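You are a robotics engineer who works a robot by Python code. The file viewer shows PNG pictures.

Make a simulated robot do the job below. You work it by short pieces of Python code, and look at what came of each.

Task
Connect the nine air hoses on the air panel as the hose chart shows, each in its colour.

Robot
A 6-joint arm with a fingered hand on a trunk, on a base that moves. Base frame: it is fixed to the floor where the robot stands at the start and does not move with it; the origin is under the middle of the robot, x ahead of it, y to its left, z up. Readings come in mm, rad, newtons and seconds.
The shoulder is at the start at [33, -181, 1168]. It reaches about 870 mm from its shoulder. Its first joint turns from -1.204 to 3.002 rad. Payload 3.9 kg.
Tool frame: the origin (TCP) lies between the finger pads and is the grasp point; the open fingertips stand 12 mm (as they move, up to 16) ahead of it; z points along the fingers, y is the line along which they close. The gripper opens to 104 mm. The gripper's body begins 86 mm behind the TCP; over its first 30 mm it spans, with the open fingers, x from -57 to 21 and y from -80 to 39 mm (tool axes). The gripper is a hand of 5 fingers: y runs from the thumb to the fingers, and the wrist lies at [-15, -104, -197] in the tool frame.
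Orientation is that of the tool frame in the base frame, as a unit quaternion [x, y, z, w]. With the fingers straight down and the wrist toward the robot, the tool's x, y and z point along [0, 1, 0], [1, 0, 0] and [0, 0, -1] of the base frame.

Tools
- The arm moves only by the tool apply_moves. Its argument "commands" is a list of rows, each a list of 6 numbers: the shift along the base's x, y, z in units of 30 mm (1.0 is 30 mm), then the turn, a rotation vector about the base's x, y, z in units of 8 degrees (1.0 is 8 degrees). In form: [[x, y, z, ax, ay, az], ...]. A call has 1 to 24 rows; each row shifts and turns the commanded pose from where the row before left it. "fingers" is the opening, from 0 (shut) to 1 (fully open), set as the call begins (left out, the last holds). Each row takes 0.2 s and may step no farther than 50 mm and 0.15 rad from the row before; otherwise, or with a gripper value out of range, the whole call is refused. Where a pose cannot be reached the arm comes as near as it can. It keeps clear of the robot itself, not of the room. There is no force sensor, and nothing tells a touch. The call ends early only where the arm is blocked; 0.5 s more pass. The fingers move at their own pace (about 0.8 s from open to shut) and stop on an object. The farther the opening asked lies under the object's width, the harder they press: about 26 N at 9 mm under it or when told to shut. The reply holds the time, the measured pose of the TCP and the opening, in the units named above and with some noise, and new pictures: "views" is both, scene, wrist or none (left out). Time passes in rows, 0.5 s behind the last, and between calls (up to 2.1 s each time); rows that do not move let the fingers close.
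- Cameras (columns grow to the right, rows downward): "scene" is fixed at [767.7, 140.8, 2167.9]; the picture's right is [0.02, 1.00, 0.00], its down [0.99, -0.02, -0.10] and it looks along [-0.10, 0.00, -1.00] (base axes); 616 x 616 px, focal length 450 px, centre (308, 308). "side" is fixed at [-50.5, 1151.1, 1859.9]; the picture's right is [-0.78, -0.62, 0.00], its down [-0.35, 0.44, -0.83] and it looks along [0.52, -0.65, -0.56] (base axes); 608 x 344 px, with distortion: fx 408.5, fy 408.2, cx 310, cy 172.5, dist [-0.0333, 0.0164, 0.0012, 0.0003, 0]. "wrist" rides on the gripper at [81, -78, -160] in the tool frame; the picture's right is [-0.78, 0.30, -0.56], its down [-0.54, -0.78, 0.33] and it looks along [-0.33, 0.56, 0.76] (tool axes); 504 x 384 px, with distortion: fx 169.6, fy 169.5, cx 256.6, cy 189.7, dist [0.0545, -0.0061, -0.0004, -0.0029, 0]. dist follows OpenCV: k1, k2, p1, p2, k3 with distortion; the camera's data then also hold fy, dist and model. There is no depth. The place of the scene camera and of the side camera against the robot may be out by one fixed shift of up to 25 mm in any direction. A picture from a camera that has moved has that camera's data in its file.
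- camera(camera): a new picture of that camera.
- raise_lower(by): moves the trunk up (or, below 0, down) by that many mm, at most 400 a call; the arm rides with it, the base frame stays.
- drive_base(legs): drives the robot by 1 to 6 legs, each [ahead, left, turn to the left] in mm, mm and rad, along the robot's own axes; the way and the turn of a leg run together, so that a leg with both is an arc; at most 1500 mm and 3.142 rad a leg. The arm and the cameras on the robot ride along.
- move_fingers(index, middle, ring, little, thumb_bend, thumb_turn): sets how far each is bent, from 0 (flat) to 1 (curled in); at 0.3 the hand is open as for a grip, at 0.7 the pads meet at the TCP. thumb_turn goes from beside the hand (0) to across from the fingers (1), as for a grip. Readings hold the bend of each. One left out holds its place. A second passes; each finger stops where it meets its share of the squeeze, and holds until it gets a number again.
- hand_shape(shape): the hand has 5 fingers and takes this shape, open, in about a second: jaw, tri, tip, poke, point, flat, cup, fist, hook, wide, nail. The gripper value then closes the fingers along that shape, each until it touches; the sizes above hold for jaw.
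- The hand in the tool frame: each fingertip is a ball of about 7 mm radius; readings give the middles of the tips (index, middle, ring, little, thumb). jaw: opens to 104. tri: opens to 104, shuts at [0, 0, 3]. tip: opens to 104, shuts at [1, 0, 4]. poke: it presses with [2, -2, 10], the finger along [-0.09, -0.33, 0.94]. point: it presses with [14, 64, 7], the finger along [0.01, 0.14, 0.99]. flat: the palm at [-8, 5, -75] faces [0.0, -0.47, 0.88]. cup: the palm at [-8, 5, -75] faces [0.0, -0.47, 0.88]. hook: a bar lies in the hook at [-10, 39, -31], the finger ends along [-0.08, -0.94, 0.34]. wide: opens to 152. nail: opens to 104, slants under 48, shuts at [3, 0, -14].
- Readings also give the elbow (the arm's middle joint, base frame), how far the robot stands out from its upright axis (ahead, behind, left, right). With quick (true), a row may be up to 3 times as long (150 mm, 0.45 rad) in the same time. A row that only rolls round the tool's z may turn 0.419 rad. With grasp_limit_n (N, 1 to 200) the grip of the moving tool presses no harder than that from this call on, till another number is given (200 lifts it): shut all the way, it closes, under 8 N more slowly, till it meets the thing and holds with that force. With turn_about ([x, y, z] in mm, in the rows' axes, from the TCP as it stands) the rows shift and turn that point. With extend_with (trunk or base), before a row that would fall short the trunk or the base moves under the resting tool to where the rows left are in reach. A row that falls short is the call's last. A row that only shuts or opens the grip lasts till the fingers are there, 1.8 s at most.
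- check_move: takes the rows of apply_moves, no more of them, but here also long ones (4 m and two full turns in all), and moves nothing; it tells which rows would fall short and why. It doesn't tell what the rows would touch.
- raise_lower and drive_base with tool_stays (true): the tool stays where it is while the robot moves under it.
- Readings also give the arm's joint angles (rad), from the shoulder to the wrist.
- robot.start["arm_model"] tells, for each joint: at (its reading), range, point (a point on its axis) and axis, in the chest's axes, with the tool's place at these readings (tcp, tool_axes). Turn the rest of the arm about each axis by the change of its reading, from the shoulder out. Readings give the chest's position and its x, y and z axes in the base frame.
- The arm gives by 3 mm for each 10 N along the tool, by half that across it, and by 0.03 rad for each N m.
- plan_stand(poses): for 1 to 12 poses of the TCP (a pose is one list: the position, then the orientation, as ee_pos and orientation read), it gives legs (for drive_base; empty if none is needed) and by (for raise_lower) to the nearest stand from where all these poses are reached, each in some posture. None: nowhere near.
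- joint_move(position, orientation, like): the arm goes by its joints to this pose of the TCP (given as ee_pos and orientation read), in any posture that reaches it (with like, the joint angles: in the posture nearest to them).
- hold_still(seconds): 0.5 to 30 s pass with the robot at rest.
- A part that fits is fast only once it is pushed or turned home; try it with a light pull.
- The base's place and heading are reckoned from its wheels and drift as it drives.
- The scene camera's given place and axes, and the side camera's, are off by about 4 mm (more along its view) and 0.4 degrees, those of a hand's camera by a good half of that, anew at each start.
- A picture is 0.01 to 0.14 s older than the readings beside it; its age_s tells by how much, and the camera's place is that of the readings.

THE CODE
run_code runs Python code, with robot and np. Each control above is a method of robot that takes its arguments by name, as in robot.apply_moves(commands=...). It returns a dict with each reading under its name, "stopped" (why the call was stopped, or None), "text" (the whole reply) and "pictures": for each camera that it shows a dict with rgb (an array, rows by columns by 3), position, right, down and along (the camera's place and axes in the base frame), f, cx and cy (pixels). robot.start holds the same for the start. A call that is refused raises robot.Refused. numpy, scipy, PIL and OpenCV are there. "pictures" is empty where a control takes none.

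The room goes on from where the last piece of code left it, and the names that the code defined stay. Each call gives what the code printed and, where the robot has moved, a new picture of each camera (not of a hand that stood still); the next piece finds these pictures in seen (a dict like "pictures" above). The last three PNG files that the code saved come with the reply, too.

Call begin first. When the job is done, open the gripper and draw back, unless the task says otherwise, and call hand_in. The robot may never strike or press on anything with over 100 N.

Request:
begin()

```text
The code runs in /workdir/runs/start0.
time_s: 0.0
ee_pos: [453.3, -380.7, 1234.0]
orientation: [0.707, 0.707, 0.0, -0.001]
width: 103.4
shape: jaw
bend: [0.3, 0.3, 0.3, 0.3, 0.3, 0.97]
fingertips: [[5.7, 58.6, 2.7], [-11.6, 58.4, 3.9], [-27.9, 58.8, -0.1], [-42.8, 57.3, -19.1], [0.0, -59.1, 1.4]]
joint angles: [0.19, 2.552, 0.0, 1.866, 2.407, -0.794, 0.229]
elbow: [35.7, -367.6, 1444.7]
trunk travel left (down, up): [-275.0, 182.0]
robot x, y, heading: [1.6, 2.4, 0.001]
stands out: [530.0, 284.0, 284.0, 445.0]
chest position: [-5.7, -3.4, 1170.9]
chest axes: [[0.996, 0.0003, -0.0888], [0.0, 1.0, 0.0032], [0.0888, -0.0032, 0.996]]
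at 0 s; pictures: scene, wrist, side
```

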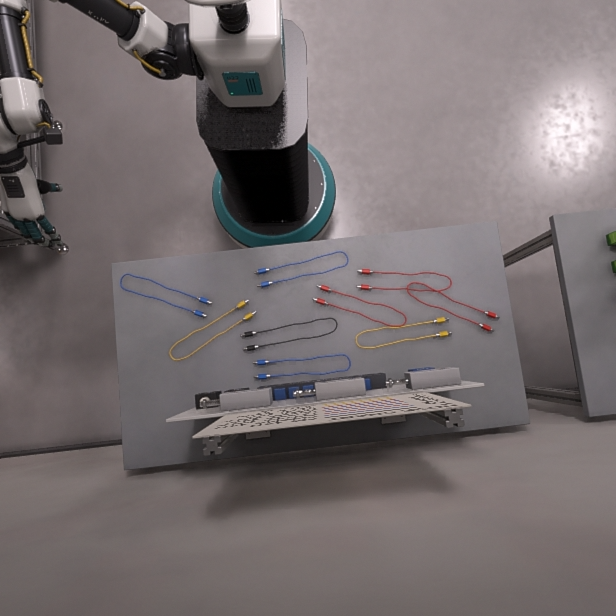

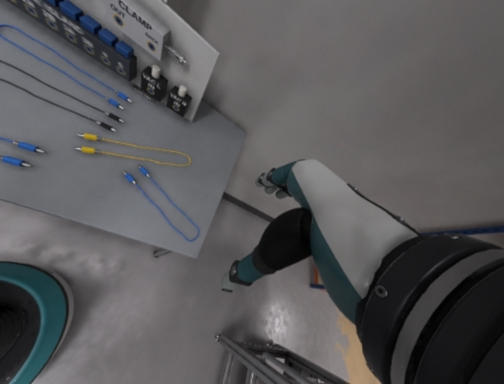

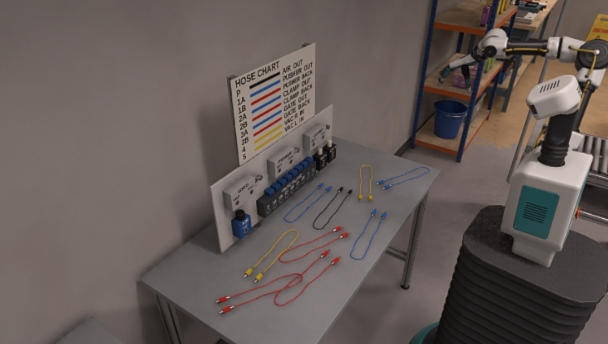

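```python
import numpy as np, cv2, json
from PIL import Image
s=robot.start
for k,v in s.items():
    if k!='pictures': print(k, v)
for k,p in s['pictures'].items():
    print(k,{a:(b if a!='rgb' else b.shape) for a,b in p.items()})
def crop(p,x0,y0,x1,y1,sc,name):
    im=p['rgb'] if isinstance(p,dict) else p
    c=cv2.resize(np.ascontiguousarray(im[y0:y1,x0:x1]),None,fx=sc,fy=sc,interpolation=cv2.INTER_CUBIC)
    Image.fromarray(c).save(name)
crop(s['pictures']['scene'],100,215,540,480,3.2,'a.png')
crop(s['pictures']['side'],195,30,445,320,4.5,'b.png')
```

```text
stopped None
text time_s: 0.0
ee_pos: [453.3, -380.7, 1234.0]
orientation: [0.707, 0.707, 0.0, -0.001]
width: 103.4
shape: jaw
bend: [0.3, 0.3, 0.3, 0.3, 0.3, 0.97]
fingertips: [[5.7, 58.6, 2.7], [-11.6, 58.4, 3.9], [-27.9, 58.8, -0.1], [-42.8, 57.3, -19.1], [0.0, -59.1, 1.4]]
joint angles: [0.19, 2.552, 0.0, 1.866, 2.407, -0.794, 0.229]
elbow: [35.7, -367.6, 1444.7]
trunk travel left (down, up): [-275.0, 182.0]
robot x, y, heading: [1.6, 2.4, 0.001]
stands out: [530.0, 284.0, 284.0, 445.0]
chest position: [-5.7, -3.4, 1170.9]
chest axes: [[0.996, 0.0003, -0.0888], [0.0, 1.0, 0.0032], [0.0888, -0.0032, 0.996]]
time_s 0.0
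ee_pos [453.3, -380.7, 1234.0]
orientation [0.707, 0.707, 0.0, -0.001]
width 103.4
shape jaw
bend [0.3, 0.3, 0.3, 0.3, 0.3, 0.97]
fingertips [[5.7, 58.6, 2.7], [-11.6, 58.4, 3.9], [-27.9, 58.8, -0.1], [-42.8, 57.3, -19.1], [0.0, -59.1, 1.4]]
joint angles [0.19, 2.552, 0.0, 1.866, 2.407, -0.794, 0.229]
elbow [35.7, -367.6, 1444.7]
trunk travel left (down, up) [-275.0, 182.0]
robot x, y, heading [1.6, 2.4, 0.001]
stands out [530.0, 284.0, 284.0, 445.0]
chest position [-5.7, -3.4, 1170.9]
chest axes [[0.996, 0.0003, -0.0888], [0.0, 1.0, 0.0032], [0.0888, -0.0032, 0.996]]
arm_model {'at': [0.18989, 2.55132, 0.0, 1.86523, 2.40733, -0.7936, 0.22881], 'range': [[-1.15192, 2.96706], [-0.40143, 2.56563], [0.0, 0.0], [0.03491, 2.51327], [-2.86234, 2.86234], [-2.00713, 2.00713], [-3.00197, 3.00197]], 'point': [[39.1, -107.8, 1.4], [39.1, -177.5, 1.6], [23.4, -232.5, 82.8], [16.3, -360.8, 277.8], [115.8, -361.0, 297.4], [329.3, -387.9, 295.6], [366.1, -388.2, 254.8]], 'axis': [[-0.0003, -1.0, 0.0032], [-0.9819, -0.0003, -0.1895], [0.0, 0.0, 0.0], [-0.1052, 0.8325, 0.5439], [0.9854, 0.1611, -0.0559], [0.168, -0.9732, 0.1572], [0.6703, -0.0042, -0.7421]], 'slides': [False, False, False, False, False, False, False], 'tcp': [450.8, -374.0, 108.3], 'tool_axes': [[0.0004, 1.0, -0.0053], [0.9961, 0.0001, 0.0887], [0.0887, -0.0053, -0.996]]}
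scene {'position': array([ 767.7,  140.8, 2167.9]), 'right': array([0.0193, 0.9998, 0.    ]), 'down': array([ 0.995 , -0.0192, -0.0983]), 'along': array([-0.0983,  0.0019, -0.9952]), 'f': 450.2, 'cx': 308.0, 'cy': 308.0, 'age_s': 0.066, 'rgb': (616, 616, 3)}
wrist {'position': array([ 374.9, -302. , 1395. ]), 'right': array([ 0.2961, -0.7765,  0.5563]), 'down': array([-0.7769, -0.5345, -0.3328]), 'along': array([ 0.5557, -0.3337, -0.7614]), 'f': 169.6, 'cx': 256.6, 'cy': 189.7, 'fy': 169.5, 'dist': array([ 0.0545, -0.0061, -0.0004, -0.0029,  0.    ]), 'model': 'radial', 'age_s': 0.082, 'rgb': (384, 504, 3)}
side {'position': array([ -50.5, 1151.1, 1859.9]), 'right': array([-0.782 , -0.6233,  0.    ]), 'down': array([-0.3494,  0.4383, -0.8281]), 'along': array([ 0.5162, -0.6476, -0.5605]), 'f': 408.5, 'cx': 310.0, 'cy': 172.5, 'fy': 408.2, 'dist': array([-0.0333,  0.0164,  0.0012,  0.0003,  0.    ]), 'model': 'radial', 'age_s': 0.087, 'rgb': (344, 608, 3)}
at 0 s; pictures: a.png, b.png
```

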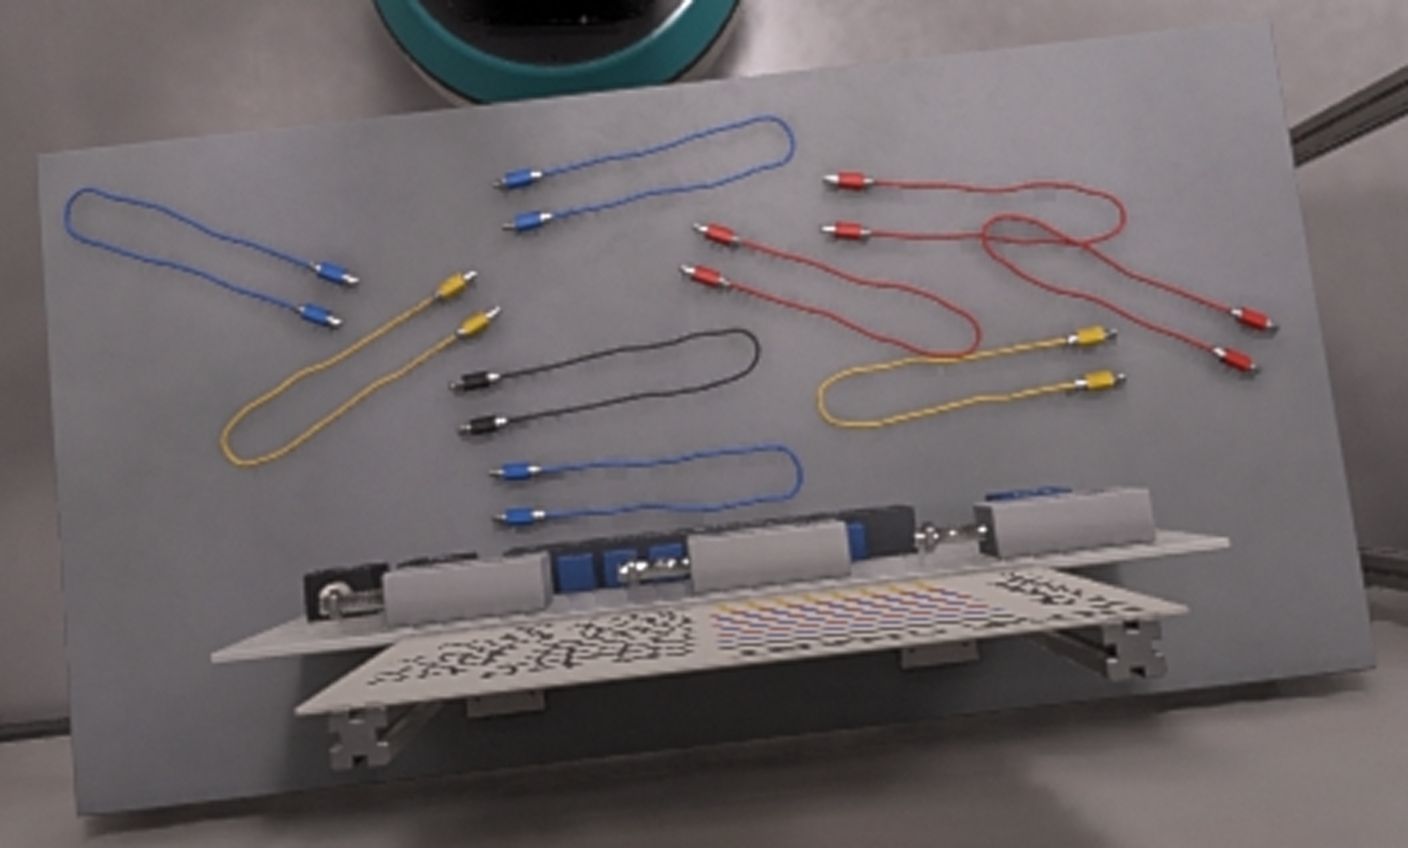

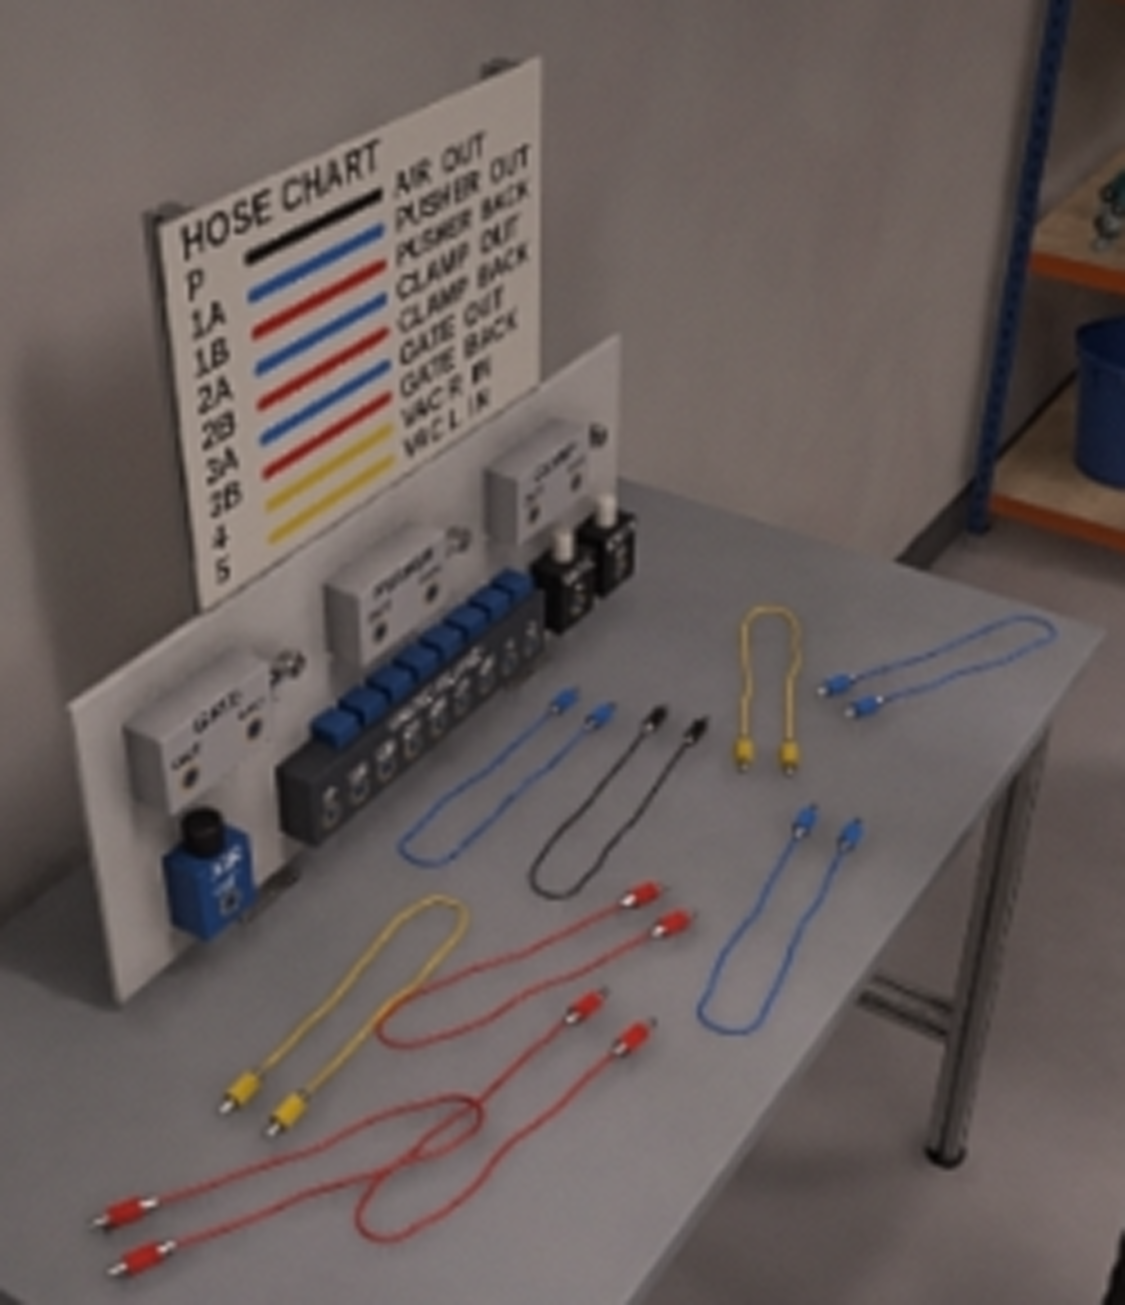

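```python
from scipy.spatial.transform import Rotation as Rot
import time
def Kd(p):
    K=np.array([[p['f'],0,p['cx']],[0,p.get('fy',p['f']),p['cy']],[0,0,1.]])
    d=np.array(p.get('dist',np.zeros(5)),float)
    return K,d
def Rc(p): return np.array([p['right'],p['down'],p['along']],float).T
def ray(p,u,v):
    K,d=Kd(p)
    n=cv2.undistortPointsIter(np.array([[[u,v]]],float),K,d,None,None,(cv2.TERM_CRITERIA_COUNT|cv2.TERM_CRITERIA_EPS,50,1e-9))[0,0]
    r=Rc(p)@np.array([n[0],n[1],1.]); return np.array(p['position'],float), r/np.linalg.norm(r)
def proj(p,X):
    K,d=Kd(p); X=np.atleast_2d(np.array(X,float))
    c=(X-p['position'])@Rc(p)
    uv,_=cv2.projectPoints(c,np.zeros(3),np.zeros(3),K,d)
    return uv[:,0,:].squeeze()
def tri(obs):
    A=np.zeros((3,3));b=np.zeros(3);rs=[]
    for p,u,v in obs:
        o,r=ray(p,u,v);M=np.eye(3)-np.outer(r,r);A+=M;b+=M@o;rs.append((o,M))
    X=np.linalg.solve(A,b)
    return X,[round(float(np.linalg.norm(M@(X-o))),1) for o,M in rs]
def onz(p,u,v,z):
    o,r=ray(p,u,v);return o+r*(z-o[2])/r[2]
def onplane(p,u,v,P0,n):
    o,r=ray(p,u,v);return o+r*((P0-o)@n)/(r@n)
np.set_printoptions(precision=1,suppress=True,linewidth=160)
S0=s['pictures']['scene'];D0=s['pictures']['side'];W0=s['pictures']['wrist']
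A=lambda x,y:(100+(x+.5)/3.2-.5,215+(y+.5)/3.2-.5)
B=lambda x,y:(195+(x+.5)/4.5-.5,30+(y+.5)/4.5-.5)
pairs={'blueL1':((335,273),(835,686)),'blueL2':((318,315),(862,707)),'yel1':((455,286),(790,753)),'yel2':((475,323),(744,751)),
'blk1':((475,380),(696,730)),'blk2':((483,425),(655,718)),'bluP1':((515,471),(601,714)),'bluP2':((518,516),(565,700)),
'bluN1':((520,179),(851,834)),'bluN2':((528,221),(805,821)),'redA1':((718,234),(674,923)),'redA2':((703,276),(642,894)),
'redB1':((850,181),(632,1037)),'redB2':((848,231),(588,1004)),'redC1':((1253,319),(141,1259)),'redC2':((1236,360),(124,1213)),
'yelR1':((1093,336),(287,1112)),'yelR2':((1100,380),(242,1090)),
'tablecorner':((40,155),(1104,633)),'panelTL':((1226,541),(73,707)),'panelTR':((212,657),(619,335)),'chartTL':((1186,607),(165,222)),'chartTR':((298,711),(540,58))}
for k,(a,b) in pairs.items():
    print(k,*tri([(S0,*A(*a)),(D0,*B(*b))]))
```

```text
blueL1 [ 607.6 -163.6  837. ] [1.6, 1.6]
blueL2 [ 622.1 -207.5  776.8] [21.2, 21.2]
yel1 [608.9 -63.1 813.8] [11.2, 11.2]
yel2 [645.3 -44.  810.6] [9.7, 9.7]
blk1 [699.4 -44.4 810. ] [9.5, 9.5]
blk2 [741.9 -37.3 809. ] [9.4, 9.4]
bluP1 [785.1  -7.6 811.3] [9.8, 9.8]
bluP2 [826.9  -5.3 810.6] [9.8, 9.8]
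bluN1 [506.9  -0.8 809.7] [10.9, 10.9]
bluN2 [548.2   6.8 808.5] [9.9, 9.9]
redA1 [564.7 187.8 808.1] [9.5, 9.5]
redA2 [605.8 173.4 807.5] [8.1, 8.1]
redB1 [516.3 315.  809.2] [9.4, 9.4]
redB2 [563.9 310.5 811.6] [10.7, 10.7]
redC1 [657.6 691.3 810.2] [8.3, 8.3]
redC2 [696.  672.7 810.5] [8.4, 8.4]
yelR1 [669.9 537.8 813.7] [9.4, 9.4]
yelR2 [711.7 542.8 812.9] [9.1, 9.1]
tablecorner [ 471.4 -467.7  792.7] [10.3, 10.3]
panelTL [ 842.7  540.6 1108. ] [7.1, 7.1]
panelTR [ 910.3 -196.8 1104.1] [8.5, 8.5]
chartTL [ 852.8  400.5 1417.2] [6.4, 6.4]
chartTR [ 897.3  -55.4 1409.6] [6.3, 6.3]
at 0 s; pictures: none, as the robot has not moved
```

```python
AM=s['arm_model']
at=np.array(AM['at']);pts=np.array(AM['point']);axs=np.array(AM['axis']);rng=np.array(AM['range'])
JI=[0,1,3,4,5,6]
def fk_chest(q,full=False):
    R=np.eye(3);t=np.zeros(3);P=[]
    for i in range(7):
        P.append(R@pts[i]+t)
        if i==2: continue
        Ri=Rot.from_rotvec(axs[i]/np.linalg.norm(axs[i])*(q[i]-at[i])).as_matrix()
        t=t+R@(pts[i]-Ri@pts[i]);R=R@Ri
    p=R@np.array(AM['tcp'])+t;Rt=R@np.array(AM['tool_axes']).T
    return (p,Rt,np.array(P)) if full else (p,Rt)
def chest(r): return np.array(r['chest position']),np.array(r['chest axes']).T
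c,Rch=chest(s);p,Rt,P=fk_chest(s['joint angles'],True)
print(c+Rch@p);print((Rch@Rt).round(3));print(c+P@Rch.T)
last=s
def pose(r=None):
    r=r or last
    return np.array(r['ee_pos'],float),Rot.from_quat(r['orientation']).as_matrix()
print(pose()[1])
CAMP=np.array([81,-78,-160.])
p0,R0=pose(s)
RCT=R0.T@Rc(W0); print(R0.T@(W0['position']-p0)); print(np.array2string(RCT,precision=4))
for nm in ['apply_moves','check_move','joint_move','camera','move_fingers','hand_shape','plan_stand','drive_base','raise_lower']:
    f=getattr(robot,nm); print(nm,f.__doc__)
```

```text
[ 452.7 -377.5 1237.4]
[[-0.  1. -0.]
 [ 1.  0. -0.]
 [-0. -0. -1.]]
[[  33.4 -111.2 1168.5]
 [  33.4 -180.9 1168.5]
 [  24.9 -236.1 1250.6]
 [  35.2 -364.9 1445.1]
 [ 136.  -365.1 1455.7]
 [ 348.5 -391.9 1434.8]
 [ 381.5 -392.  1390.9]]
[[ 0.  1. -0.]
 [ 1.  0.  0.]
 [ 0. -0. -1.]]
[  78.9  -78.6 -160.8]
[[-0.7757 -0.535  -0.3348]
 [ 0.2953 -0.7764  0.5568]
 [-0.5578  0.3331  0.7601]]
apply_moves None
check_move None
joint_move None
camera None
move_fingers None
hand_shape None
plan_stand None
drive_base None
raise_lower None
at 0 s; pictures: none, as the robot has not moved
```

```python
from scipy.optimize import least_squares
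UP=np.array([0,0,1.])
def unit(v): v=np.array(v,float);return v/np.linalg.norm(v)
def Rtool(yaw,th,side=1,roll=0):
    """plug nose direction at yaw (deg); th tilt of tool z toward nose; side=+1 nose on index side"""
    a=np.array([np.cos(np.radians(yaw)),np.sin(np.radians(yaw)),0]);t=np.radians(th)
    z=a*np.sin(t)-UP*np.cos(t);x=side*(a*np.cos(t)+UP*np.sin(t));y=np.cross(z,x)
    R=np.array([x,y,z]).T
    return Rot.from_rotvec(a*np.radians(roll)).as_matrix()@R
def ik(p,R,c,Rch,q0):
    pc=Rch.T@(np.array(p)-c);Rr=Rch.T@R
    def f(x):
        q=np.zeros(7);q[JI]=x
        a,b=fk_chest(q)
        return np.r_[a-pc,200*Rot.from_matrix(b@Rr.T).as_rotvec()]
    x0=np.clip(np.array(q0)[JI],rng[JI,0]+1e-3,rng[JI,1]-1e-3)
    r=least_squares(f,x0,bounds=(rng[JI,0],rng[JI,1]),max_nfev=60)
    q=np.zeros(7);q[JI]=r.x
    return q,np.linalg.norm(r.fun)
def ikall(p,R,c,Rch,n=16,seed=0):
    g=np.random.default_rng(seed);out=[]
    for i in range(n):
        q,e=ik(p,R,c,Rch,g.uniform(rng[:,0],rng[:,1]))
        if e<0.5 and not any(np.abs(q-o).max()<0.05 for o in out): out.append(q)
    return out
np.set_printoptions(precision=2,suppress=True,linewidth=160)
for side in (1,-1):
  for th in (30,50):
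    for y in (-250,-100,50):
        print('side',side,'th',th,'y',y)
        for q in ikall([700,y,900],Rtool(5,th,side),c,Rch):
            _,_,P=fk_chest(q,True);P=c+P@Rch.T
            print('   ',q[JI],'elbow',P[3].round(),'wrist',P[5].round())
```

```text
side 1 th 30 y -250
    [ 0.9  -0.15  1.07 -0.76 -1.39  1.69] elbow [ 291. -132.  964.] wrist [ 580. -156. 1063.]
    [ 0.87  0.06  1.35  2.6   1.55 -1.67] elbow [ 288. -201.  956.] wrist [ 580. -156. 1063.]
side 1 th 30 y -100
    [ 0.92 -0.27  1.23  2.28  1.56 -1.55] elbow [289. -91. 976.] wrist [ 580.   -6. 1063.]
side 1 th 30 y 50
side 1 th 50 y -250
    [ 0.69 -0.15  1.27 -0.84 -1.1   1.91] elbow [ 243. -130.  915.] wrist [ 531. -160. 1015.]
    [ 0.67  0.08  1.55  2.62  1.28 -1.44] elbow [ 239. -208.  909.] wrist [ 531. -160. 1015.]
side 1 th 50 y -100
    [ 0.69 -0.31  1.47  2.2   1.25 -1.38] elbow [236. -79. 926.] wrist [ 531.  -10. 1015.]
side 1 th 50 y 50
side -1 th 30 y -250
    [ 1.21  0.37  0.43 -2.19  1.46  0.93] elbow [ 325. -299. 1061.] wrist [ 624. -362. 1078.]
    [ 1.15  0.25  0.87  0.88 -1.6  -1.85] elbow [ 328. -261. 1037.] wrist [ 624. -361. 1078.]
side -1 th 30 y -100
    [ 1.08  0.13  0.75 -2.33  1.41  1.21] elbow [ 324. -225. 1014.] wrist [ 624. -212. 1078.]
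    [ 1.05 -0.03  1.08  0.66 -1.56 -1.65] elbow [ 321. -170. 1003.] wrist [ 624. -211. 1078.]
side -1 th 30 y 50
    [ 1.12 -0.12  0.67 -2.53  1.26  1.34] elbow [ 331. -140. 1027.] wrist [ 624.  -62. 1078.]
    [ 1.1  -0.32  0.92  0.42 -1.39 -1.57] elbow [ 315.  -78. 1026.] wrist [ 624.  -61. 1078.]
side -1 th 50 y -250
    [ 0.9   0.41  0.84 -1.91  1.27  0.81] elbow [ 273. -313.  980.] wrist [ 568. -366. 1038.]
    [ 0.85  0.32  1.28  1.06 -1.38 -1.94] elbow [ 273. -285.  963.] wrist [ 568. -366. 1038.]
side -1 th 50 y -100
    [ 0.83  0.16  1.07 -2.18  1.2   1.04] elbow [ 276. -232.  948.] wrist [ 568. -216. 1038.]
    [ 0.8  -0.03  1.41  0.7  -1.36 -1.82] elbow [ 273. -172.  939.] wrist [ 568. -216. 1038.]
side -1 th 50 y 50
    [ 0.85 -0.14  1.05 -2.49  1.09  1.15] elbow [ 281. -135.  952.] wrist [ 568.  -66. 1038.]
    [ 0.83 -0.37  1.28  0.37 -1.23 -1.8 ] elbow [265. -62. 962.] wrist [ 568.  -66. 1038.]
at 0 s; pictures: none, as the robot has not moved
```

```python
LOG=[]
cmd={'p':None,'R':None}
def upd(r,sync=False):
    global last
    last=r
    if r.get('stopped'): print('STOPPED:',r['stopped']); sync=True
    if sync or cmd['p'] is None: cmd['p'],cmd['R']=pose(r)
    return r
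upd(s,True)
def rows_to(p0,R0,p1,R1,step=40,astep=7.5):
    d=np.array(p1,float)-p0;rv=Rot.from_matrix(R1@R0.T).as_rotvec()
    n=int(max(1,np.ceil(np.linalg.norm(d)/step),np.ceil(np.degrees(np.linalg.norm(rv))/astep)))
    return [list(np.r_[d/n/30,np.degrees(rv)/n/8]) for _ in range(n)]
def st(r=None):
    r=r or last
    print('t',r['time_s'],'pos',r['ee_pos'],'w',r['width'],'q',r['joint angles'],'base',r['robot x, y, heading'],'trunk',r['trunk travel left (down, up)'])
def chk(p,R):
    p0,R0=pose();d=np.array(p,float)-p0;rv=Rot.from_matrix(R@R0.T).as_rotvec()
    return robot.check_move(commands=[list(np.r_[d/30,np.degrees(rv)/8])])['text']
def Q(R): return list(Rot.from_matrix(R).as_quat())
Rl=Rtool(-20,55,-1)
print(chk([520,-100,1150],Rl))
for q in ikall([520,-100,1150],Rl,c,Rch,30):
    _,_,P=fk_chest(q,True);P=c+P@Rch.T
    print('   ',q[JI],'elbow',P[3].round(),'wrist',P[5].round())
```

```text
would fall short: row 1 (row 1: joint 2 at its end (1 is at the shoulder); short by 283.0 mm and 1.431 rad; another posture of the arm reaches the last pose; with extend_with the robot looks for a place from which the rows are in reach)
fingertips at the last pose, as now bent (base frame): [[539.0, -45.0, 1145.0], [549.0, -48.0, 1159.0], [555.0, -50.0, 1175.0], [548.0, -49.0, 1198.0], [501.0, -156.0, 1151.0]]
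    [ 0.96  0.12  2.17 -2.64  1.92  1.99] elbow [ 303. -220.  979.] wrist [ 340. -146. 1275.]
at 0 s; pictures: scene, wrist, side
```

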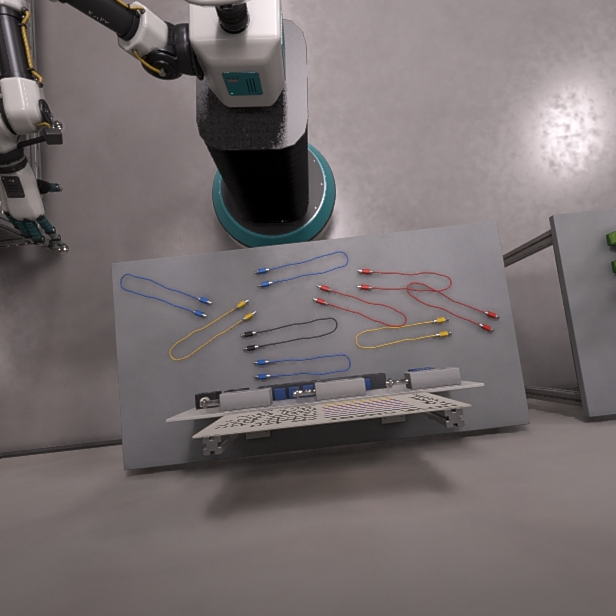

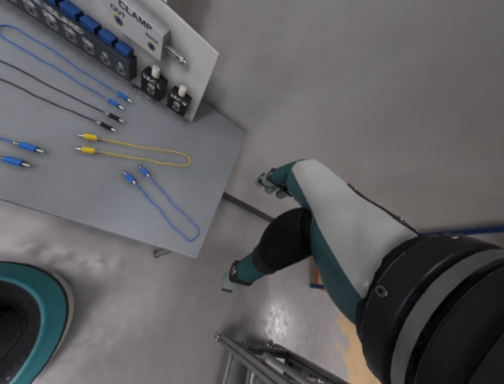

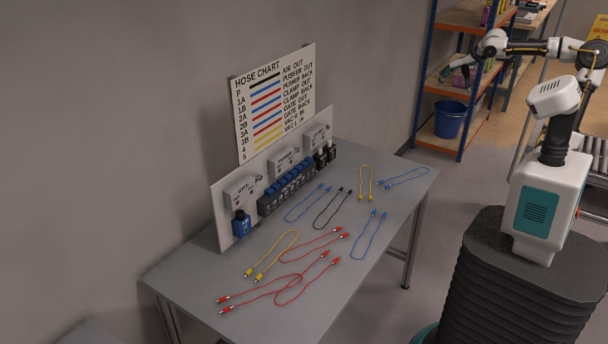

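```python
Z=[[0,0,0,0,0,0]]
ims=[]
for sh in ['tri','tip','nail']:
    r=upd(robot.hand_shape(shape=sh))
    print(sh,r['width'],r['bend'],r['fingertips'])
    for f in (0.4,0.15):
        r=upd(robot.apply_moves(commands=Z*3,fingers=f,views='wrist'))
        print('  ',f,r['width'],r['bend'],r['fingertips'])
        ims.append(r['pictures']['wrist']['rgb'][100:340,180:460])
Image.fromarray(cv2.resize(np.vstack([np.hstack(ims[0::2]),np.hstack(ims[1::2])]),None,fx=2,fy=2,interpolation=cv2.INTER_CUBIC)).save('a.png')
print(r['text'])
```

```text
tri 101.9 [0.31, 0.3, 0.92, 0.92, 0.3, 0.97] [[8.9, 58.0, 3.2], [-9.0, 58.8, 4.2], [-25.2, -8.7, -49.9], [-37.7, -7.0, -56.1], [0.0, -59.1, 1.4]]
   0.4 41.5 [0.54, 0.55, 0.95, 0.96, 0.53, 1.0] [[9.4, 27.7, 3.9], [-9.0, 27.0, 3.2], [-24.6, -7.0, -54.6], [-37.6, -7.9, -62.0], [1.0, -29.0, 3.2]]
   0.15 15.0 [0.64, 0.64, 0.95, 0.96, 0.64, 1.0] [[9.1, 13.3, 4.9], [-8.5, 15.1, 3.3], [-25.2, -6.8, -55.7], [-37.6, -7.9, -62.0], [0.1, -15.5, 2.6]]
tip 92.3 [0.31, 0.91, 0.95, 0.96, 0.33, 0.98] [[1.1, 57.6, 2.1], [-8.9, -4.9, -43.4], [-25.2, -6.8, -55.7], [-37.6, -7.9, -62.0], [0.2, -58.6, 2.3]]
   0.4 40.8 [0.54, 0.93, 0.95, 0.96, 0.55, 1.0] [[-0.5, 26.6, 4.2], [-9.6, -3.1, -47.5], [-25.0, -7.0, -55.3], [-36.1, -8.4, -61.5], [-0.5, -28.1, 2.6]]
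   0.15 16.4 [0.64, 0.93, 0.95, 0.96, 0.64, 1.0] [[-1.0, 14.1, 3.7], [-9.1, -3.8, -47.0], [-25.6, -7.0, -56.0], [-36.9, -8.3, -62.1], [-0.1, -16.5, 3.3]]
nail 95.7 [0.32, 0.93, 0.95, 0.96, 0.34, 0.98] [[-0.2, 54.3, 3.2], [-9.1, -3.8, -47.0], [-25.6, -7.0, -56.0], [-36.9, -8.3, -62.1], [-0.2, -58.1, 1.9]]
   0.4 42.1 [0.63, 0.93, 0.95, 0.96, 0.42, 1.0] [[0.3, 27.7, -13.6], [-9.1, -3.8, -47.0], [-25.0, -7.2, -55.2], [-36.1, -7.3, -62.1], [1.8, -29.7, -15.3]]
   0.15 15.1 [0.73, 0.93, 0.95, 0.96, 0.5, 1.0] [[2.4, 14.9, -13.5], [-9.1, -3.8, -47.0], [-25.0, -7.2, -55.2], [-37.0, -7.9, -62.9], [3.1, -15.0, -15.3]]
time_s: 13.7
ee_pos: [452.6, -380.9, 1234.4]
orientation: [0.707, 0.707, 0.0, -0.001]
width: 15.1
shape: nail
bend: [0.73, 0.93, 0.95, 0.96, 0.5, 1.0]
fingertips: [[2.4, 14.9, -13.5], [-9.1, -3.8, -47.0], [-25.0, -7.2, -55.2], [-37.0, -7.9, -62.9], [3.1, -15.0, -15.3]]
joint angles: [0.19, 2.557, 0.0, 1.864, 2.417, -0.796, 0.225]
elbow: [36.6, -364.9, 1445.9]
joints allow a turn about the tool's z of: [0.0, -0.349]
trunk travel left (down, up): [-275.0, 182.0]
robot x, y, heading: [1.6, 2.4, 0.001]
stands out: [512.0, 284.0, 284.0, 443.0]
chest position: [-5.7, -3.4, 1170.9]
chest axes: [[0.996, 0.0003, -0.0888], [0.0, 1.0, 0.0032], [0.0888, -0.0032, 0.996]]
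at 14 s; pictures: scene, wrist, side, a.png
```

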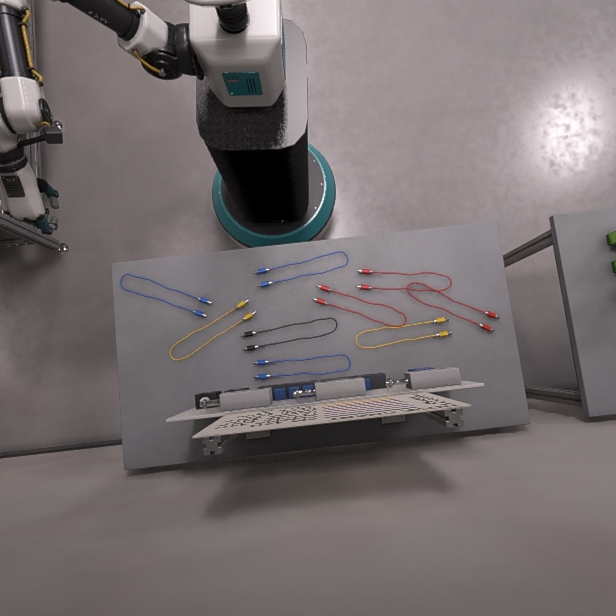

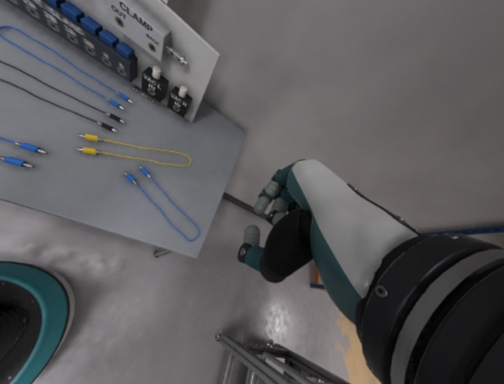

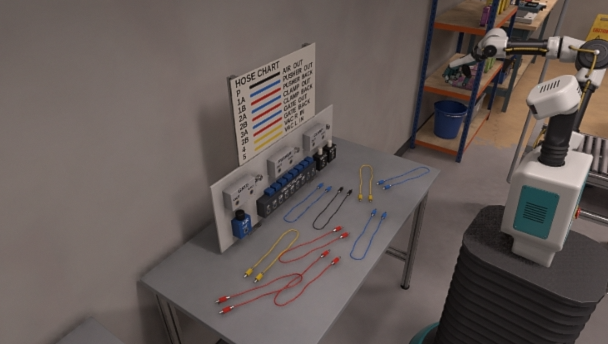

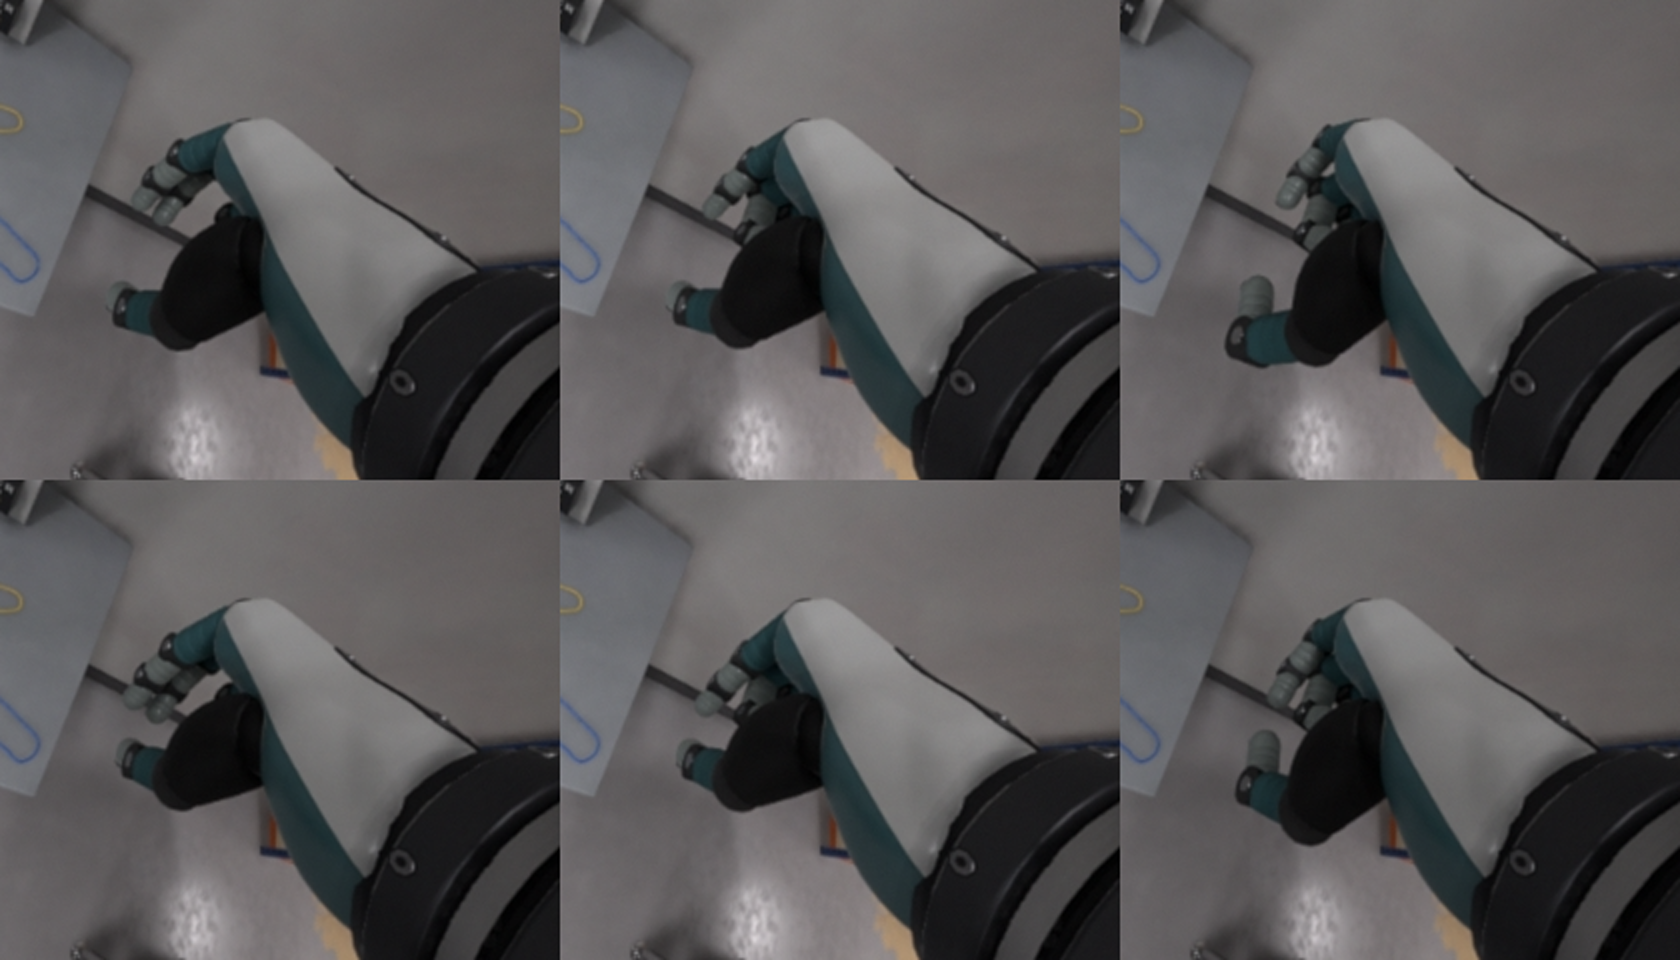

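```python
def Rlook(d,upv=UP,rollc=0):
    """tool R such that wrist camera looks along d; picture roll rollc deg"""
    d=unit(d);r=unit(np.cross(d,upv));dn=np.cross(d,r)
    C=np.array([r,dn,d]).T@Rot.from_euler('z',rollc,degrees=True).as_matrix()
    U,_,Vt=np.linalg.svd(C@RCT.T);return U@Vt
r=upd(robot.hand_shape(shape='tip'))
r=upd(robot.raise_lower(by=100),True);st();print(r['chest position'],r['chest axes'])
c,Rch=chest(r)
Rn=Rot.from_euler('z',35,degrees=True).as_matrix()@Rot.from_euler('y',-35,degrees=True).as_matrix()@Rtool(90,0,1)
print(Rn@RCT)
for q in ikall([560,-130,1150],Rn,c,Rch,30):
    _,_,P=fk_chest(q,True);P=c+P@Rch.T
    print('   ',q[JI],'elbow',P[3].round(),'wrist',P[5].round())
```

```text
t 16.5 pos [440.7, -381.6, 1351.5] w 104.0 q [0.122, 2.567, 0.0, 1.841, 2.438, -0.775, 0.206] base [1.6, 2.4, 0.001] trunk [-375.0, 82.0]
[-24.1, -4.1, 1272.2] [[0.9998, 0.0001, -0.0194], [0.0, 1.0, 0.0035], [0.0194, -0.0035, 0.9998]]
[[ 0.38 -0.06  0.92]
 [-0.68 -0.69  0.24]
 [ 0.63 -0.72 -0.3 ]]
    [ 0.58  0.45  1.81 -2.12  1.17  2.79] elbow [ 200. -326. 1037.] wrist [ 406. -256. 1252.]
    [ 0.57  0.12  2.13  0.67 -1.46 -0.21] elbow [ 212. -220. 1007.] wrist [ 406. -256. 1252.]
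at 16 s; pictures: scene, wrist, side
```

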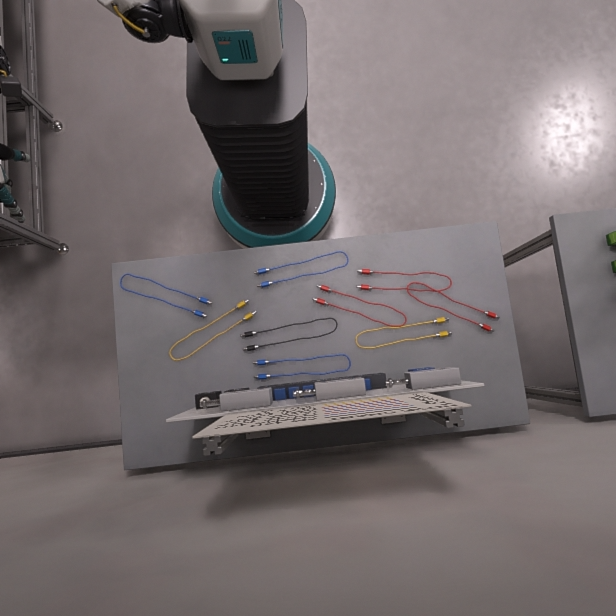

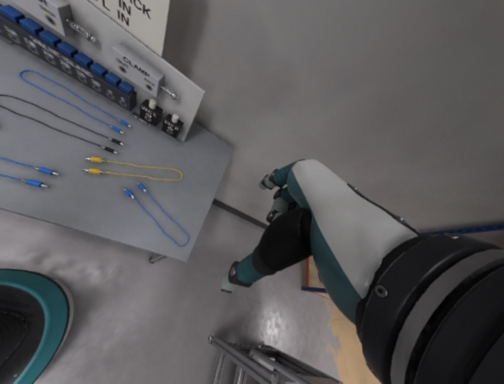

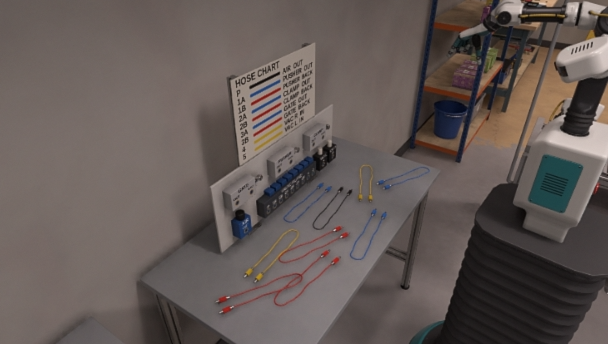

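```python
def jm(p,R,like=None):
    kw=dict(position=[float(v) for v in p],orientation=[float(v) for v in Q(R)])
    if like is not None: kw['like']=[float(v) for v in like]
    r=robot.joint_move(**kw);upd(r);
    if not r.get('stopped'): cmd['p']=np.array(p,float);cmd['R']=R.copy()
    return r
try:
    r=jm([560,-130,1150],Rn,[0.57,0.12,0,2.13,0.67,-1.46,-0.21]);print(r['text'])
except robot.Refused as e: print('REF',e)
```

```text
REF it found no way there; nothing moved
at 16 s; pictures: scene, wrist, side
```

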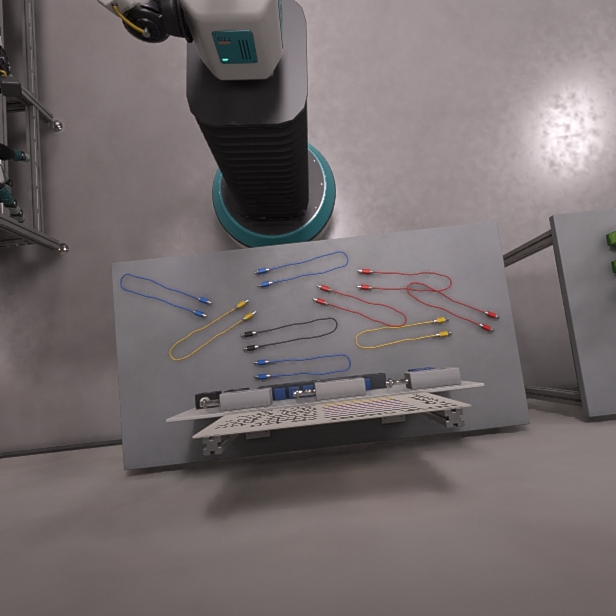

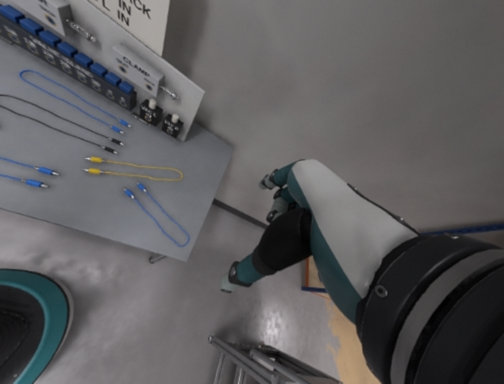

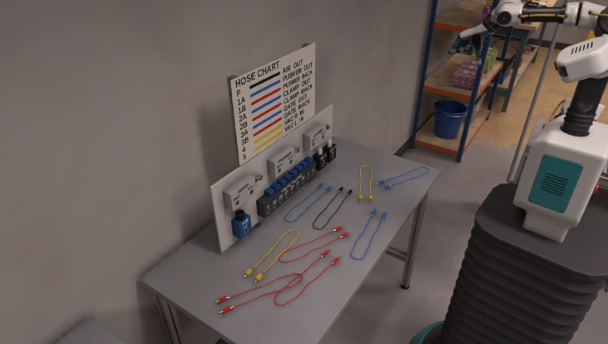

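```python
def fkw(q,r=None):
    c,Rch=chest(r or last);p,R,P=fk_chest(q,True);return c+Rch@p,Rch@R,c+P@Rch.T
qa=np.array(last['joint angles']);qb=np.array([0.57,0.12,0,2.13,0.67,-1.46,-0.21])
for t in np.linspace(0,1,9):
    q=qa+(qb-qa)*t;p,R,P=fkw(q);print(round(t,2),q[JI],'tcp',p.round(),'elb',P[3].round(),'wr',P[5].round())
```

```text
0.0 [ 0.12  2.57  1.84  2.44 -0.78  0.21] tcp [ 440. -378. 1354.] elb [  16. -362. 1552.] wr [ 329. -394. 1547.]
0.12 [ 0.18  2.26  1.88  2.22 -0.86  0.15] tcp [ 432. -413. 1303.] elb [  11. -437. 1485.] wr [ 326. -448. 1496.]
0.25 [ 0.23  1.96  1.91  2.   -0.95  0.1 ] tcp [ 437. -426. 1247.] elb [  18. -488. 1400.] wr [ 331. -479. 1437.]
0.38 [ 0.29  1.65  1.95  1.78 -1.03  0.05] tcp [ 453. -415. 1193.] elb [  37. -512. 1305.] wr [ 344. -485. 1376.]
0.5 [ 0.35  1.34  1.99  1.55 -1.12 -0.  ] tcp [ 478. -383. 1150.] elb [  67. -504. 1211.] wr [ 362. -467. 1322.]
0.62 [ 0.4   1.04  2.02  1.33 -1.2  -0.05] tcp [ 506. -333. 1122.] elb [ 106. -467. 1128.] wr [ 380. -430. 1280.]
0.75 [ 0.46  0.73  2.06  1.11 -1.29 -0.11] tcp [ 533. -271. 1114.] elb [ 147. -403. 1062.] wr [ 396. -379. 1254.]
0.88 [ 0.51  0.43  2.09  0.89 -1.37 -0.16] tcp [ 553. -202. 1125.] elb [ 185. -318. 1021.] wr [ 406. -319. 1246.]
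1.0 [ 0.57  0.12  2.13  0.67 -1.46 -0.21] tcp [ 561. -132. 1153.] elb [ 213. -221. 1008.] wr [ 406. -257. 1254.]
at 16 s; pictures: none, as the robot has not moved
```

```python
for t in (0.25,0.5,0.75,1.0):
    q=qa+(qb-qa)*t;p,R,P=fkw(q)
    try:
        r=jm(p,R,q);st()
    except robot.Refused as e:
        print('REF',t,e);break
print(last['text'])
```

```text
t 19.0 pos [436.8, -426.4, 1246.9] w 104.0 q [0.216, 1.997, 0.0, 1.916, 2.032, -0.922, 0.096] base [1.6, 2.4, 0.001] trunk [-375.0, 82.0]
t 20.9 pos [478.3, -384.1, 1150.2] w 104.0 q [0.375, 1.321, 0.0, 1.997, 1.534, -1.155, 0.016] base [1.6, 2.4, 0.001] trunk [-375.0, 82.0]
t 24.6 pos [533.9, -270.8, 1112.6] w 104.0 q [-0.52, 2.389, 0.0, 2.073, 1.881, 0.33, 0.119] base [1.6, 2.4, 0.001] trunk [-375.0, 82.0]
REF 1.0 it found no way there; nothing moved
time_s: 24.6
ee_pos: [533.9, -270.8, 1112.6]
orientation: [0.462, 0.864, 0.176, 0.096]
width: 104.0
shape: tip
bend: [0.31, 0.93, 0.95, 0.96, 0.33, 0.97]
fingertips: [[-0.4, 57.7, 1.7], [-9.1, -3.8, -47.0], [-25.0, -7.2, -55.2], [-37.0, -7.9, -62.9], [0.2, -60.4, 2.4]]
joint angles: [-0.52, 2.389, 0.0, 2.073, 1.881, 0.33, 0.119]
elbow: [164.0, -406.9, 1466.4]
trunk travel left (down, up): [-375.0, 82.0]
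robot x, y, heading: [1.6, 2.4, 0.001]
stands out: [592.0, 284.0, 284.0, 489.0]
chest position: [-23.8, -3.8, 1274.6]
chest axes: [[0.9998, 0.0001, -0.0191], [0.0, 1.0, 0.0033], [0.0191, -0.0033, 0.9998]]
at 25 s; pictures: scene, wrist, side
```

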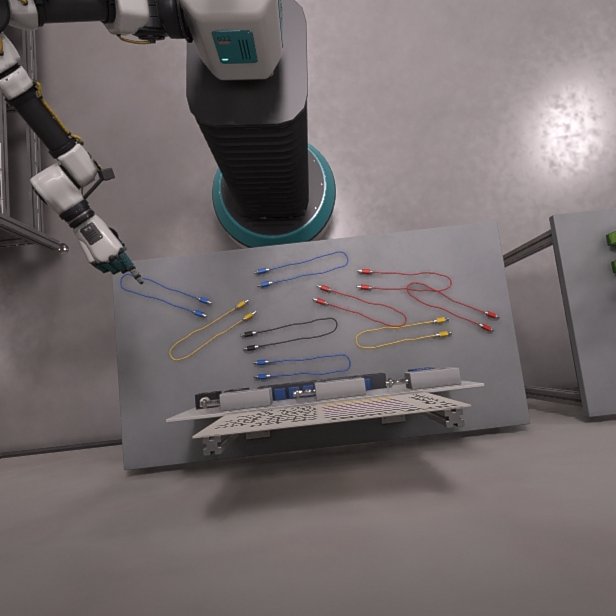

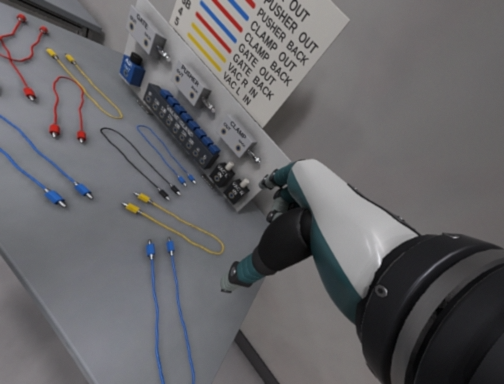

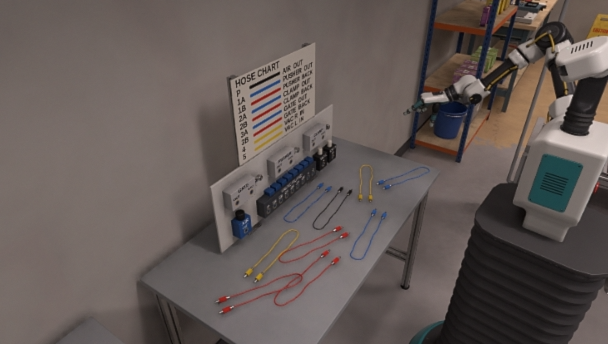

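```python
q=qa+(qb-qa)*0.55;p,R,P=fkw(q)
try:
    r=jm(p,R,q);st()
except robot.Refused as e: print('REF',e)
for t in (0.65,0.75,0.88,1.0):
    q=qa+(qb-qa)*t;p,R,P=fkw(q);print(t,chk(p,R))
```

```text
t 28.3 pos [490.6, -364.4, 1139.4] w 104.0 q [0.4, 1.206, 0.0, 2.012, 1.456, -1.183, -0.003] base [1.6, 2.4, 0.001] trunk [-375.0, 82.0]
0.65 every row is in reach
fingertips at the last pose, as now bent (base frame): [[559.0, -295.0, 1129.0], [500.0, -341.0, 1156.0], [504.0, -358.0, 1163.0], [508.0, -370.0, 1169.0], [462.0, -353.0, 1092.0]]
0.75 every row is in reach
fingertips at the last pose, as now bent (base frame): [[577.0, -243.0, 1129.0], [519.0, -292.0, 1150.0], [522.0, -309.0, 1156.0], [526.0, -321.0, 1162.0], [487.0, -303.0, 1083.0]]
0.88 every row is in reach
fingertips at the last pose, as now bent (base frame): [[594.0, -171.0, 1146.0], [535.0, -223.0, 1159.0], [539.0, -239.0, 1165.0], [542.0, -252.0, 1170.0], [510.0, -230.0, 1088.0]]
1.0 every row is in reach
fingertips at the last pose, as now bent (base frame): [[600.0, -106.0, 1178.0], [540.0, -158.0, 1182.0], [543.0, -175.0, 1187.0], [546.0, -188.0, 1193.0], [520.0, -161.0, 1110.0]]
at 28 s; pictures: scene, wrist, side
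```

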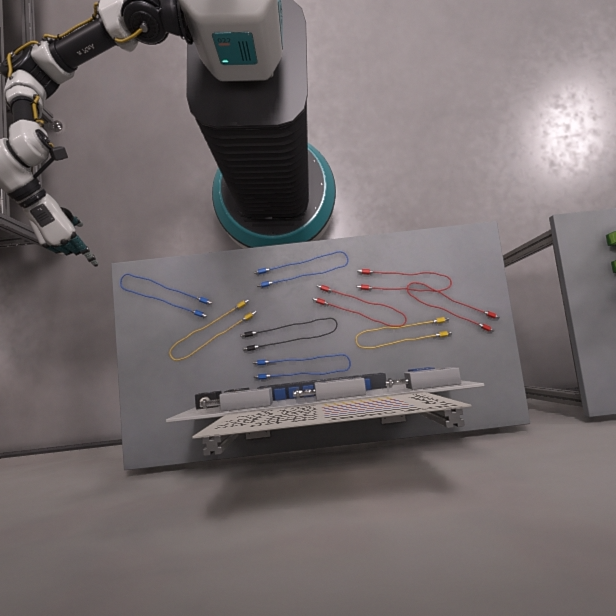

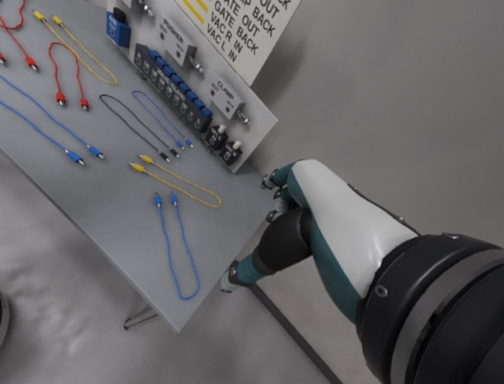

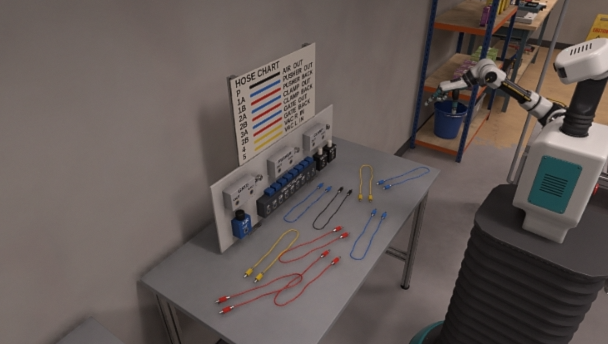

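```python
def mv(p=None,R=None,step=40,astep=7.5,fingers=None,views=None,settle=0,**kw):
    p=cmd['p'] if p is None else np.array(p,float);R=cmd['R'] if R is None else R
    rows=rows_to(cmd['p'],cmd['R'],p,R,step,astep)+Z*settle
    r=None
    for i in range(0,len(rows),24):
        k=dict(commands=[[float(v) for v in x] for x in rows[i:i+24]],**kw)
        if fingers is not None and i==0: k['fingers']=float(fingers)
        if views and i+24>=len(rows): k['views']=views
        r=robot.apply_moves(**k);upd(r)
        if r.get('stopped'): return r
    cmd['p'],cmd['R']=p.copy(),R.copy()
    pm,Rm=pose(r);e=np.linalg.norm(pm-p);ea=np.degrees(np.linalg.norm(Rot.from_matrix(Rm@R.T).as_rotvec()))
    if e>4 or ea>2: print('  pose off by',(pm-p).round(1),round(ea,1),'deg')
    return r
r=mv([560,-130,1150],Rn,views='wrist');print(r['text'])
```

```text
time_s: 31.0
ee_pos: [561.5, -130.1, 1149.6]
orientation: [0.441, 0.845, 0.267, 0.139]
width: 104.0
shape: tip
bend: [0.31, 0.93, 0.95, 0.96, 0.33, 0.97]
fingertips: [[-0.4, 57.7, 1.7], [-9.1, -3.8, -47.0], [-25.0, -7.2, -55.2], [-37.0, -7.9, -62.9], [0.2, -60.4, 2.4]]
joint angles: [0.581, 0.098, 0.0, 2.131, 0.654, -1.48, -0.209]
elbow: [218.3, -212.5, 1005.5]
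joints allow a turn about the tool's z of: [0.524, -1.396]
trunk travel left (down, up): [-375.0, 82.0]
robot x, y, heading: [1.6, 2.4, 0.001]
stands out: [614.0, 284.0, 284.0, 302.0]
chest position: [-23.3, -3.1, 1268.9]
chest axes: [[0.9998, 0.0001, -0.0215], [0.0, 1.0, 0.0022], [0.0215, -0.0022, 0.9998]]
at 31 s; pictures: scene, wrist, side
```

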